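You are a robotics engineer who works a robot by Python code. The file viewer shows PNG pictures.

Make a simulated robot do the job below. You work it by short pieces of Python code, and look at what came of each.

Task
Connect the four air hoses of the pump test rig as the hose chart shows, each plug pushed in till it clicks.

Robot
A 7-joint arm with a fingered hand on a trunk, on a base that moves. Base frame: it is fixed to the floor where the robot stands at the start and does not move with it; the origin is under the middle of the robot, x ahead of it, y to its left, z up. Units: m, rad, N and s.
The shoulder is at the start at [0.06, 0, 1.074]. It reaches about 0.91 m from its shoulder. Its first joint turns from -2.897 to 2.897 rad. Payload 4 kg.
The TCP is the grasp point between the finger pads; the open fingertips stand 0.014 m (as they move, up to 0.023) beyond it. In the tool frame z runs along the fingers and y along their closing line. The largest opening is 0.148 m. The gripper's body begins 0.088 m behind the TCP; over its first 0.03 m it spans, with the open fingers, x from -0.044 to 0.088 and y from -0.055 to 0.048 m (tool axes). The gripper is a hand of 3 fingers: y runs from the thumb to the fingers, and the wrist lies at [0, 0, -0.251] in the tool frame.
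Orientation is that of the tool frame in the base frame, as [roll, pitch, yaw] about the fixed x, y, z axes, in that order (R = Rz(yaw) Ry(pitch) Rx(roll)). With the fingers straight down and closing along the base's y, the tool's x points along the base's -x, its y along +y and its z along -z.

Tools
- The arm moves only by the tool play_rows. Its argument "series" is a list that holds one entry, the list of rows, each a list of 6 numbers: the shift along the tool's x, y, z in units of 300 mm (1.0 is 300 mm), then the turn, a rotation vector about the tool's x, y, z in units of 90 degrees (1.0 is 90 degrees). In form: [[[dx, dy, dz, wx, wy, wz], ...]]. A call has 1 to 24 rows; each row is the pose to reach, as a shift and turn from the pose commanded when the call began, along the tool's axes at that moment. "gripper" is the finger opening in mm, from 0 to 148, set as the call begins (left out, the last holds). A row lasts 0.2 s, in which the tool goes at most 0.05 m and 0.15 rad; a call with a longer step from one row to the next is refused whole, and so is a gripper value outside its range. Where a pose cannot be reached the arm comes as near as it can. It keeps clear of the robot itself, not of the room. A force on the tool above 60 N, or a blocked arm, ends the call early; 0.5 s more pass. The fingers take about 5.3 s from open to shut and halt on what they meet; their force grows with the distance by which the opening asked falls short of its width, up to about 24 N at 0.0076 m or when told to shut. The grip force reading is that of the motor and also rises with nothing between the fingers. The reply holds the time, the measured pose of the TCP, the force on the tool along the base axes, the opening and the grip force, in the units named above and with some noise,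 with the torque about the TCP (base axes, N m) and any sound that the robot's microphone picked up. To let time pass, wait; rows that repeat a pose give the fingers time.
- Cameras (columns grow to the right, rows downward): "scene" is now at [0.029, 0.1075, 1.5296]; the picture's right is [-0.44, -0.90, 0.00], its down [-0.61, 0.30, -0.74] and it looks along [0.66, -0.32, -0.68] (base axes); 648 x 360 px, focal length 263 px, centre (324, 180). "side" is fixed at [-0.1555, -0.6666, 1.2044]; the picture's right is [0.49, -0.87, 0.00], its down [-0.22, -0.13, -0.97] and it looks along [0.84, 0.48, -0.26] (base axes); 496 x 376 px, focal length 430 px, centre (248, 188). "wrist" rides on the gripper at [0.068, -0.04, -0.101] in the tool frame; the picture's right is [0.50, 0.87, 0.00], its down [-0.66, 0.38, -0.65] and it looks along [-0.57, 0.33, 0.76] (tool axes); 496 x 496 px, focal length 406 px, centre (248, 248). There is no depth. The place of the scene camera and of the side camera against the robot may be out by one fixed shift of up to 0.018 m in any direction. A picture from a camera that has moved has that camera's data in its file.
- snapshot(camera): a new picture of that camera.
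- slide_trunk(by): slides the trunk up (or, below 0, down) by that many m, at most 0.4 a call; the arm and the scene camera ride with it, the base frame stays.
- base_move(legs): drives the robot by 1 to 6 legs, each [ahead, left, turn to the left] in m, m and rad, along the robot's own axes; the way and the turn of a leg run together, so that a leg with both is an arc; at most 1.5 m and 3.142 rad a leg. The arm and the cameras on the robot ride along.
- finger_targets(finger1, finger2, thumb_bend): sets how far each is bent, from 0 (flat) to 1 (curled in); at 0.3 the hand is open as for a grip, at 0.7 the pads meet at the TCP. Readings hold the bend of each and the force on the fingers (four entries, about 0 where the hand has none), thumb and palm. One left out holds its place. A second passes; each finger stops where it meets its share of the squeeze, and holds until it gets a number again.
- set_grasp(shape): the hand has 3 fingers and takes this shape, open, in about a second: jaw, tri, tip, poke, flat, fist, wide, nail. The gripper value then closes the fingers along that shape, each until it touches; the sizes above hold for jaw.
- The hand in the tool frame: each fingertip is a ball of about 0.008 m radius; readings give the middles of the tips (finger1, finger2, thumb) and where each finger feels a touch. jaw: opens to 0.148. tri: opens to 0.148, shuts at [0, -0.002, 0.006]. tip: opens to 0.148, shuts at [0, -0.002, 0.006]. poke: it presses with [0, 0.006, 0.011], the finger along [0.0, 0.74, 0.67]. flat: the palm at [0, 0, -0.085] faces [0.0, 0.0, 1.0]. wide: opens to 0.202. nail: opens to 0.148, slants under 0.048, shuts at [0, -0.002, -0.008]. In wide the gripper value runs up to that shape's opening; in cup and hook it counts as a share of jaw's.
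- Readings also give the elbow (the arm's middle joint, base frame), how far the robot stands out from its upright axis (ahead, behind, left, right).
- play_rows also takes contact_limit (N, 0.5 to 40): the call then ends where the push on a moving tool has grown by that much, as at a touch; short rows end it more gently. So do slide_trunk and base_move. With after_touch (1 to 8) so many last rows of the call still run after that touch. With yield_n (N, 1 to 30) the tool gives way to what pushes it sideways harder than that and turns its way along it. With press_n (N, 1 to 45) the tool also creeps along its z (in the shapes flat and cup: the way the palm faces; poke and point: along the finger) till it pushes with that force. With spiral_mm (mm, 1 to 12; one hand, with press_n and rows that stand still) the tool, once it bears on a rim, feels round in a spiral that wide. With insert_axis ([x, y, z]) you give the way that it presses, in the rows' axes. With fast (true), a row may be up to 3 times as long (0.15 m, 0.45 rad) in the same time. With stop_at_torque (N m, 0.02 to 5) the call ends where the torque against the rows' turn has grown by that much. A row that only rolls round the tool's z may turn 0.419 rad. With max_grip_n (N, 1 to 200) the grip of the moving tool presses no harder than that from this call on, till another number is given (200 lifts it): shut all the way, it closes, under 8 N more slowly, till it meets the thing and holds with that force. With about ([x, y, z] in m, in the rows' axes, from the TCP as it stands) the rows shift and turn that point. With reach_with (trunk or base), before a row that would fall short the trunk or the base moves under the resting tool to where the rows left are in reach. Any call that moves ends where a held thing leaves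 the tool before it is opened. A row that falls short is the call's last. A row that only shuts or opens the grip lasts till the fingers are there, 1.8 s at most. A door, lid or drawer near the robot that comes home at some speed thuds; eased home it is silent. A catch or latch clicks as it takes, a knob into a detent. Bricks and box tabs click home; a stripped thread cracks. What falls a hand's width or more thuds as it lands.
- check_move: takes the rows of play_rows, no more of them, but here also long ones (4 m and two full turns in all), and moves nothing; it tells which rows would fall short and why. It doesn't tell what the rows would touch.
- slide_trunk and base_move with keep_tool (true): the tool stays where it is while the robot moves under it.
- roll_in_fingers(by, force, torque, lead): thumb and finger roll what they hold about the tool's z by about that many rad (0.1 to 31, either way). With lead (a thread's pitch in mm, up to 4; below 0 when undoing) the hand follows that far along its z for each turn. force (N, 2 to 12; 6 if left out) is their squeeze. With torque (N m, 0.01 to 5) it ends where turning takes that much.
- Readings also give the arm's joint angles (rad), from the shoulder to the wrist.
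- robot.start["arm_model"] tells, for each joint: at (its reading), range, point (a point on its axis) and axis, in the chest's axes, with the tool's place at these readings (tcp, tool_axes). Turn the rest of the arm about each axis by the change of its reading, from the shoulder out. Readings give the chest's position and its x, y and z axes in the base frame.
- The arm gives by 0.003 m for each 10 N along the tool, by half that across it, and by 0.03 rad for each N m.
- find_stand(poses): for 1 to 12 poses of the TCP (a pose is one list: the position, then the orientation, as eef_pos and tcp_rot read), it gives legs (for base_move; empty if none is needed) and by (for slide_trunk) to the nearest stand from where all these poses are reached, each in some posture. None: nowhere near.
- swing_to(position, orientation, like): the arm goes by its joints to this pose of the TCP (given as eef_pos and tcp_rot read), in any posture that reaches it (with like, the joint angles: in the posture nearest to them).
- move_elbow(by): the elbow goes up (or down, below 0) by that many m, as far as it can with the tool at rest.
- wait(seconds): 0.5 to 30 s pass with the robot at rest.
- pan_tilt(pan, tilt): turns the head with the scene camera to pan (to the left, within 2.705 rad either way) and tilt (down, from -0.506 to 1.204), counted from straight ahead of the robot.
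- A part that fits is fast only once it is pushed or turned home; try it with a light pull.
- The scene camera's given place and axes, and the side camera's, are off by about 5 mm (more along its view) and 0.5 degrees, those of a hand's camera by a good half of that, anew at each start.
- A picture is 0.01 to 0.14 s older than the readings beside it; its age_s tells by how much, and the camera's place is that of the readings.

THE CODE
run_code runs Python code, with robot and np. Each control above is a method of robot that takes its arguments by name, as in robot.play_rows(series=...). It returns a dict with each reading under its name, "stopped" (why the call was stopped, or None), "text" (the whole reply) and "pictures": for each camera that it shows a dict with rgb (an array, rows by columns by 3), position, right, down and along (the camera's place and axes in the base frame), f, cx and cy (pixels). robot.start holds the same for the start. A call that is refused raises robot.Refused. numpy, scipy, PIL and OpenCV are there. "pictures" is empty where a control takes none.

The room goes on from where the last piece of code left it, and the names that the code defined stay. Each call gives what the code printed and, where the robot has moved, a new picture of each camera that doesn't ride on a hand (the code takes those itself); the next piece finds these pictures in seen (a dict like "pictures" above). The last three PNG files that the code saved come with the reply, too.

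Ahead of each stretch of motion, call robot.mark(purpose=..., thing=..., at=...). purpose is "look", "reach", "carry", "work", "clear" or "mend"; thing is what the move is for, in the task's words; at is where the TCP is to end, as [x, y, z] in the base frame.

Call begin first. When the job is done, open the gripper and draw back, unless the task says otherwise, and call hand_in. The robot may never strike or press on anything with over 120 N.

Request:
begin()

```text
The code runs in /workdir/runs/start0.
time: 0.0
eef_pos: [0.2289, -0.228, 1.1935]
tcp_rot: [-3.141, 0.0, 3.141]
force: [-0.8, 0.4, -0.6]
moment: [-0.01, -0.02, 0.0]
grip_width: 0.1478
grip_force: 0.0
shape: jaw
bend: [0.3, 0.3, 0.3]
finger forces: [0.0, 0.0, 0.0, 0.1, 0.0, 0.1]
fingertips: [[0.071, 0.0415, 0.006], [-0.0707, 0.0408, 0.0064], [-0.0013, -0.0825, 0.0058]]
joint angles: [-0.278, -0.415, -0.834, 1.799, -0.305, 1.628, -2.101]
elbow: [-0.0428, -0.0575, 1.3912]
trunk travel left (down, up): [-0.509, 0.081]
robot x, y, heading: [0.0009, -0.0005, 0.002]
stands out: [0.312, 0.285, 0.306, 0.32]
chest position: [-0.0, 0.0002, 1.0732]
chest axes: [[1.0, 0.0, 0.0], [0.0, 1.0, 0.0], [0.0, 0.0, 1.0]]
head pan, tilt: [-0.454, 0.744]
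at 0 s; pictures: scene, side
```

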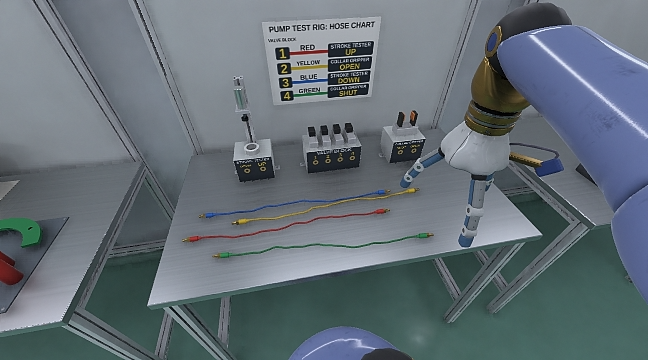

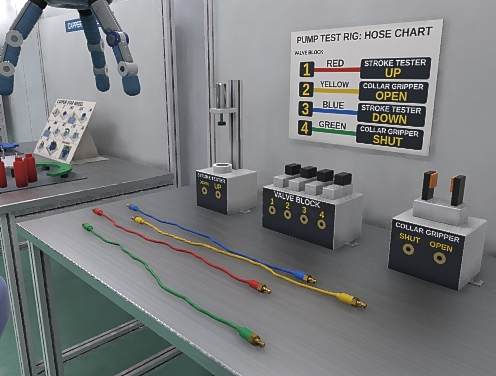

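```python
from PIL import Image
import json
s=robot.start
print(s.keys())
for k,v in s.items():
    if k not in('pictures','text'): print(k,v)
for c,p in s['pictures'].items():
    print(c,{k:v for k,v in p.items() if k!='rgb'})
def save(p,name,scale=3,box=None):
    im=Image.fromarray(p['rgb'] if isinstance(p,dict) else p)
    if box: im=im.crop(box)
    im=im.resize((int(im.width*scale),int(im.height*scale)),Image.BICUBIC)
    im.save(name)
save(s['pictures']['scene'],'a.png',3)
save(s['pictures']['side'],'b.png',3)
w=robot.snapshot(camera='wrist')
print(w['text']); 
save(w['pictures']['wrist'],'c.png',2)
```

```text
dict_keys(['stopped', 'text', 'time', 'eef_pos', 'tcp_rot', 'force', 'moment', 'grip_width', 'grip_force', 'shape', 'bend', 'finger forces', 'fingertips', 'joint angles', 'elbow', 'trunk travel left (down, up)', 'robot x, y, heading', 'stands out', 'chest position', 'chest axes', 'head pan, tilt', 'pictures', 'arm_model'])
stopped None
time 0.0
eef_pos [0.2289, -0.228, 1.1935]
tcp_rot [-3.141, 0.0, 3.141]
force [-0.8, 0.4, -0.6]
moment [-0.01, -0.02, 0.0]
grip_width 0.1478
grip_force 0.0
shape jaw
bend [0.3, 0.3, 0.3]
finger forces [0.0, 0.0, 0.0, 0.1, 0.0, 0.1]
fingertips [[0.071, 0.0415, 0.006], [-0.0707, 0.0408, 0.0064], [-0.0013, -0.0825, 0.0058]]
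joint angles [-0.278, -0.415, -0.834, 1.799, -0.305, 1.628, -2.101]
elbow [-0.0428, -0.0575, 1.3912]
trunk travel left (down, up) [-0.509, 0.081]
robot x, y, heading [0.0009, -0.0005, 0.002]
stands out [0.312, 0.285, 0.306, 0.32]
chest position [-0.0, 0.0002, 1.0732]
chest axes [[1.0, 0.0, 0.0], [0.0, 1.0, 0.0], [0.0, 0.0, 1.0]]
head pan, tilt [-0.454, 0.744]
arm_model {'at': [-0.27716, -0.41609, -0.83479, 1.79891, -0.30473, 1.62839, -2.10173], 'range': [[-2.86234, 2.86234], [-1.46608, 2.05949], [-2.56563, 2.56563], [0.03491, 2.56563], [-2.86234, 2.86234], [-2.00713, 2.00713], [-3.00197, 3.00197]], 'point': [[0.06, 0.0, -0.1617], [0.0601, 0.0, 0.0002], [0.0208, -0.0112, 0.0926], [-0.0418, -0.0571, 0.318], [0.04, -0.1179, 0.3587], [0.2293, -0.2291, 0.3713], [0.2293, -0.2291, 0.3013]], 'axis': [[0.0, 0.0, -1.0], [-0.2736, 0.9618, 0.0], [-0.3887, -0.1106, 0.9147], [0.4684, 0.8312, 0.2996], [0.8607, -0.5058, 0.0574], [0.5066, 0.8622, 0.0001], [-0.0001, 0.0001, -1.0]], 'slides': [False, False, False, False, False, False, False], 'tcp': [0.2292, -0.2291, 0.1206], 'tool_axes': [[-1.0, 0.0003, 0.0001], [0.0003, 1.0, 0.0001], [-0.0001, 0.0001, -1.0]]}
scene {'position': array([0.029 , 0.1075, 1.5296]), 'right': array([-0.4382, -0.8989,  0.    ]), 'down': array([-0.6082,  0.2965, -0.7364]), 'along': array([ 0.6619, -0.3227, -0.6766]), 'f': 262.9, 'cx': 324.0, 'cy': 180.0, 'age_s': 0.056}
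wrist {'position': array([ 0.1614, -0.2678,  1.2939]), 'right': array([-0.499 ,  0.8667,  0.001 ]), 'down': array([0.6565, 0.3773, 0.6532]), 'along': array([ 0.5657,  0.3266, -0.7572]), 'f': 405.5, 'cx': 248.0, 'cy': 248.0, 'age_s': 0.046}
side {'position': array([-0.1555, -0.6666,  1.2044]), 'right': array([ 0.493, -0.87 ,  0.   ]), 'down': array([-0.2235, -0.1267, -0.9664]), 'along': array([ 0.8408,  0.4764, -0.2569]), 'f': 430.3, 'cx': 248.0, 'cy': 188.0, 'age_s': 0.066}
taken
at 0 s; pictures: a.png, b.png, c.png
```

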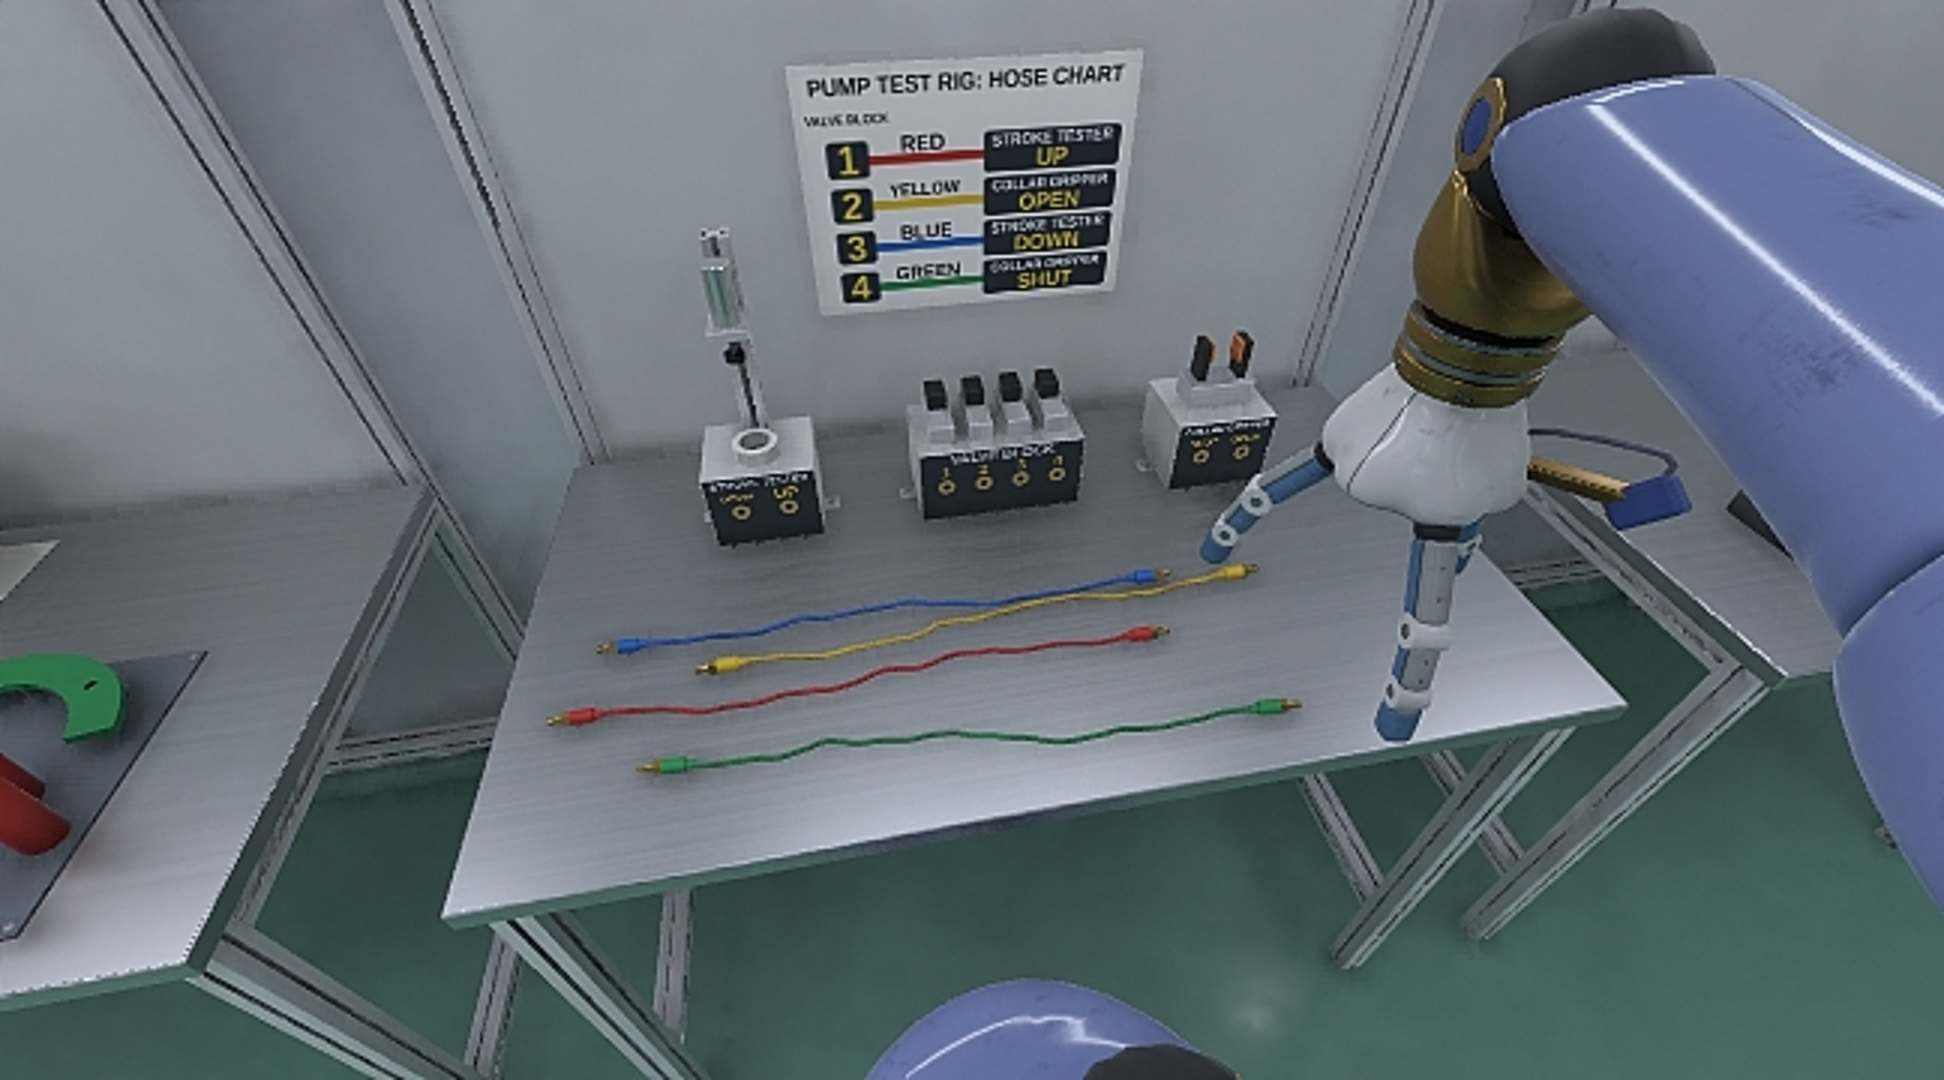

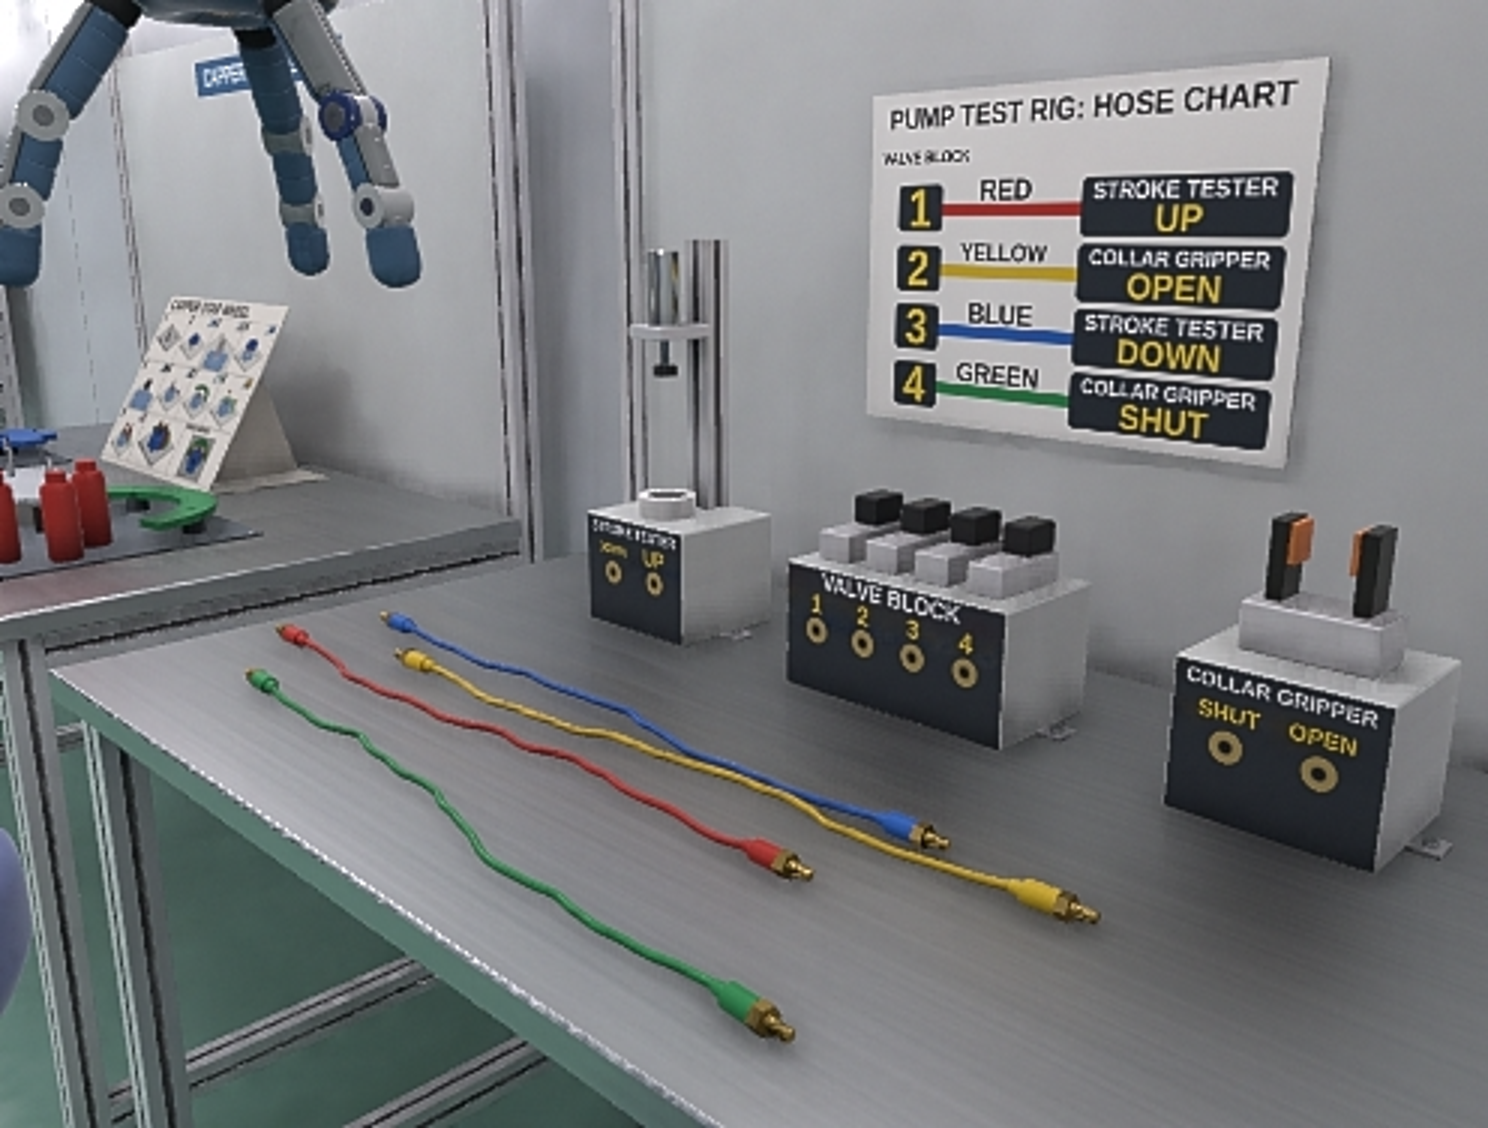

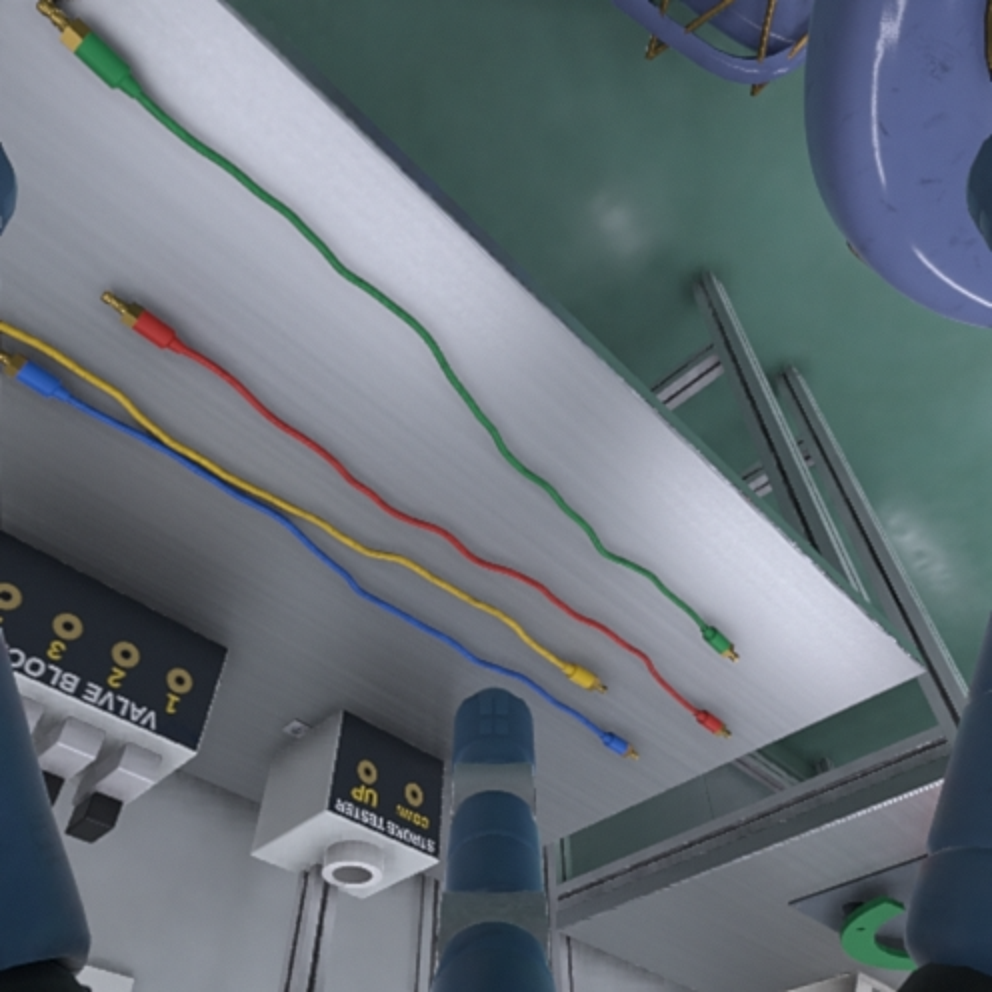

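```python
import cv2
from scipy.spatial.transform import Rotation as Rot
def snap(cam,n=6):
    ps=[robot.snapshot(camera=cam)['pictures'][cam] for i in range(n)]
    p=dict(ps[-1]); p['rgbf']=np.mean([q['rgb'].astype(float) for q in ps],0); p['rgb']=np.clip(p['rgbf']+.5,0,255).astype(np.uint8)
    for k in('position','right','down','along'): p[k]=np.mean([q[k] for q in ps],0)
    return p
P0={c:snap(c,10) for c in('scene','side','wrist')}
from PIL import ImageDraw
def crop(p,box,scale,name=None,grid=10,gain=1.0):
    a=np.clip(p['rgb'].astype(float)*gain,0,255).astype(np.uint8)
    im=Image.fromarray(a).crop(box)
    im=im.resize((int(im.width*scale),int(im.height*scale)),Image.BICUBIC)
    d=ImageDraw.Draw(im)
    if grid:
        for x in range((box[0]//grid+1)*grid,box[2],grid):
            X=(x-box[0])*scale; d.line([X,0,X,8],fill=(255,0,255)); d.text((X+2,8),str(x),fill=(255,0,255))
        for y in range((box[1]//grid+1)*grid,box[3],grid):
            Y=(y-box[1])*scale; d.line([0,Y,8,Y],fill=(255,0,255)); d.text((10,Y-4),str(y),fill=(255,0,255))
    if name: im.save(name)
    return im
crop(P0['scene'],(220,110,440,200),8,'a.png')
crop(P0['side'],(185,150,496,300),6,'b.png')
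crop(P0['wrist'],(0,250,250,460),6,'c.png')
print(robot.snapshot(camera='side')['pictures']['side'].keys())
```

```text
dict_keys(['position', 'right', 'down', 'along', 'f', 'cx', 'cy', 'age_s', 'rgb'])
at 0 s; pictures: a.png, b.png, c.png
```

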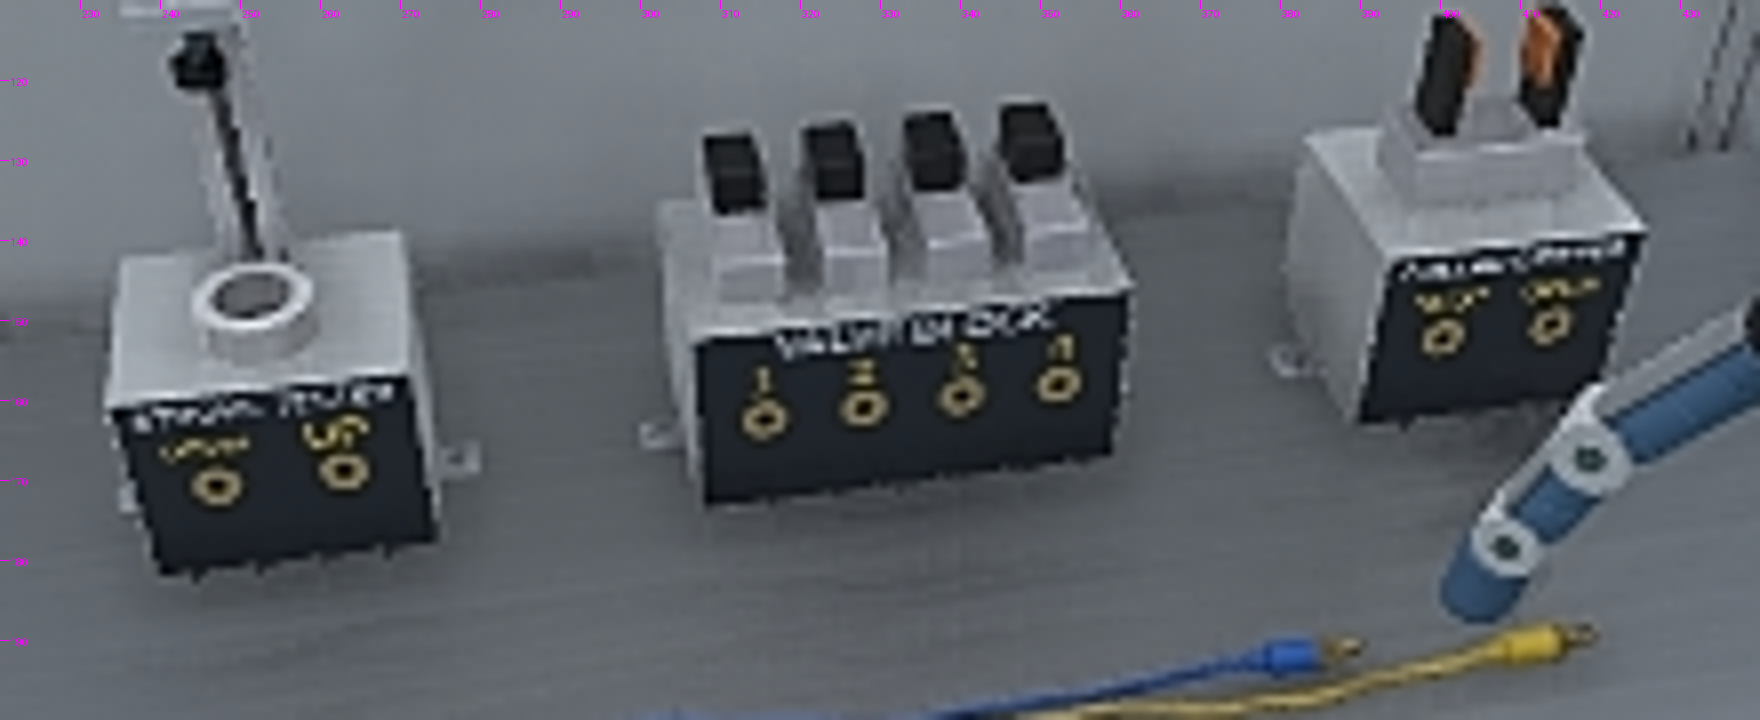

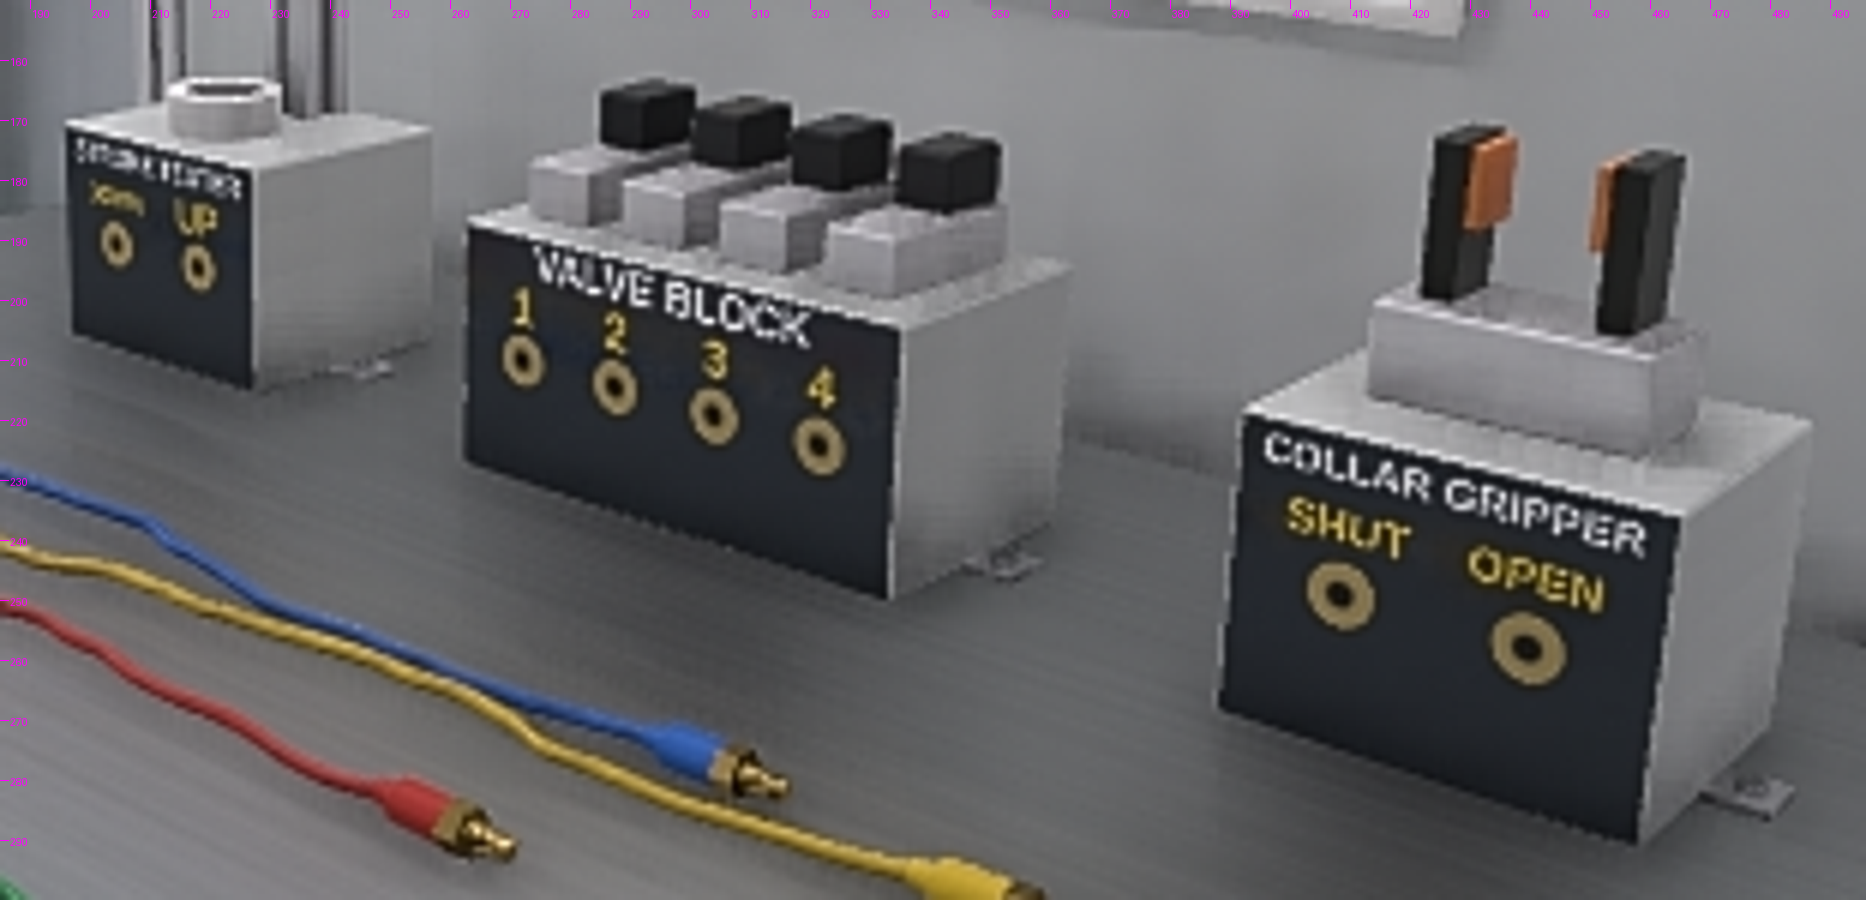

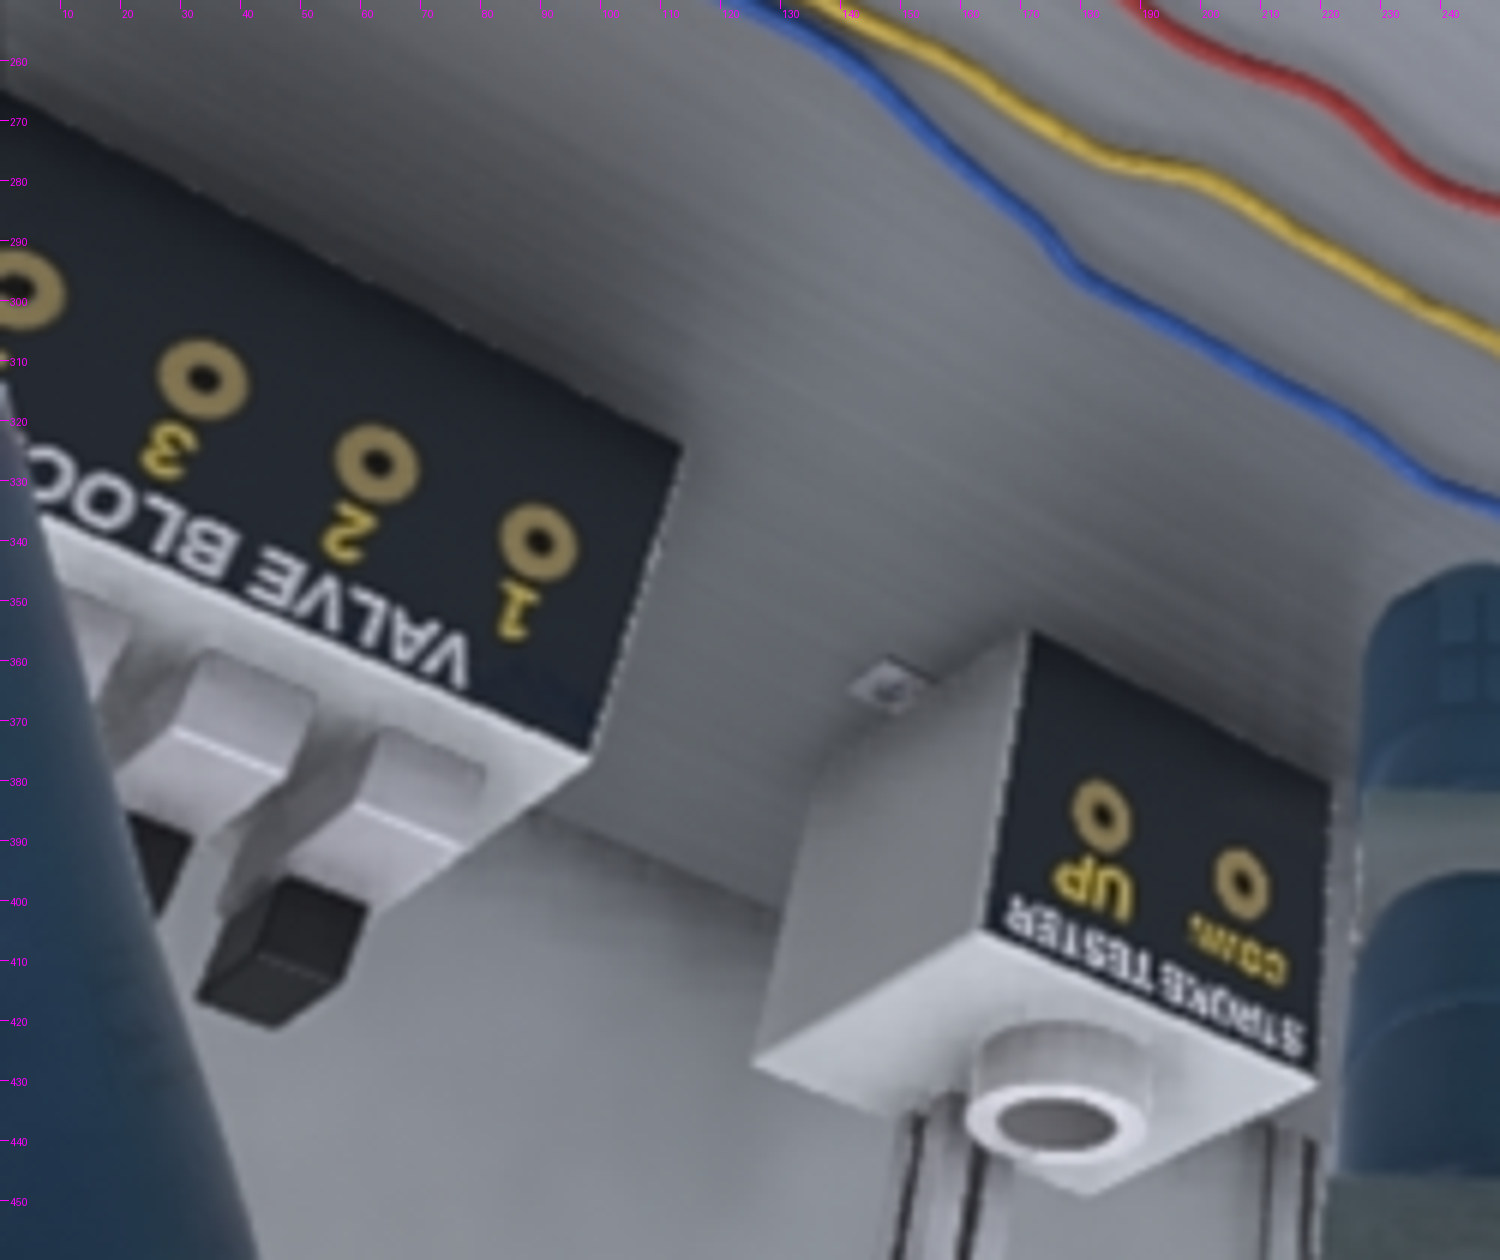

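```python
crop(P0['scene'],(140,180,450,315),6,'a.png')
crop(P0['side'],(10,190,380,376),5,'b.png')
ims=[crop(P0['wrist'],(0,0,110,210),6),crop(P0['wrist'],(270,290,470,400),6)]
def hcat(ims,name):
    W=sum(i.width for i in ims);H=max(i.height for i in ims)
    o=Image.new('RGB',(W,H));x=0
    for i in ims:o.paste(i,(x,0));x+=i.width
    o.save(name)
hcat(ims,'c.png')
```

```text
at 0 s; pictures: a.png, b.png, c.png
```

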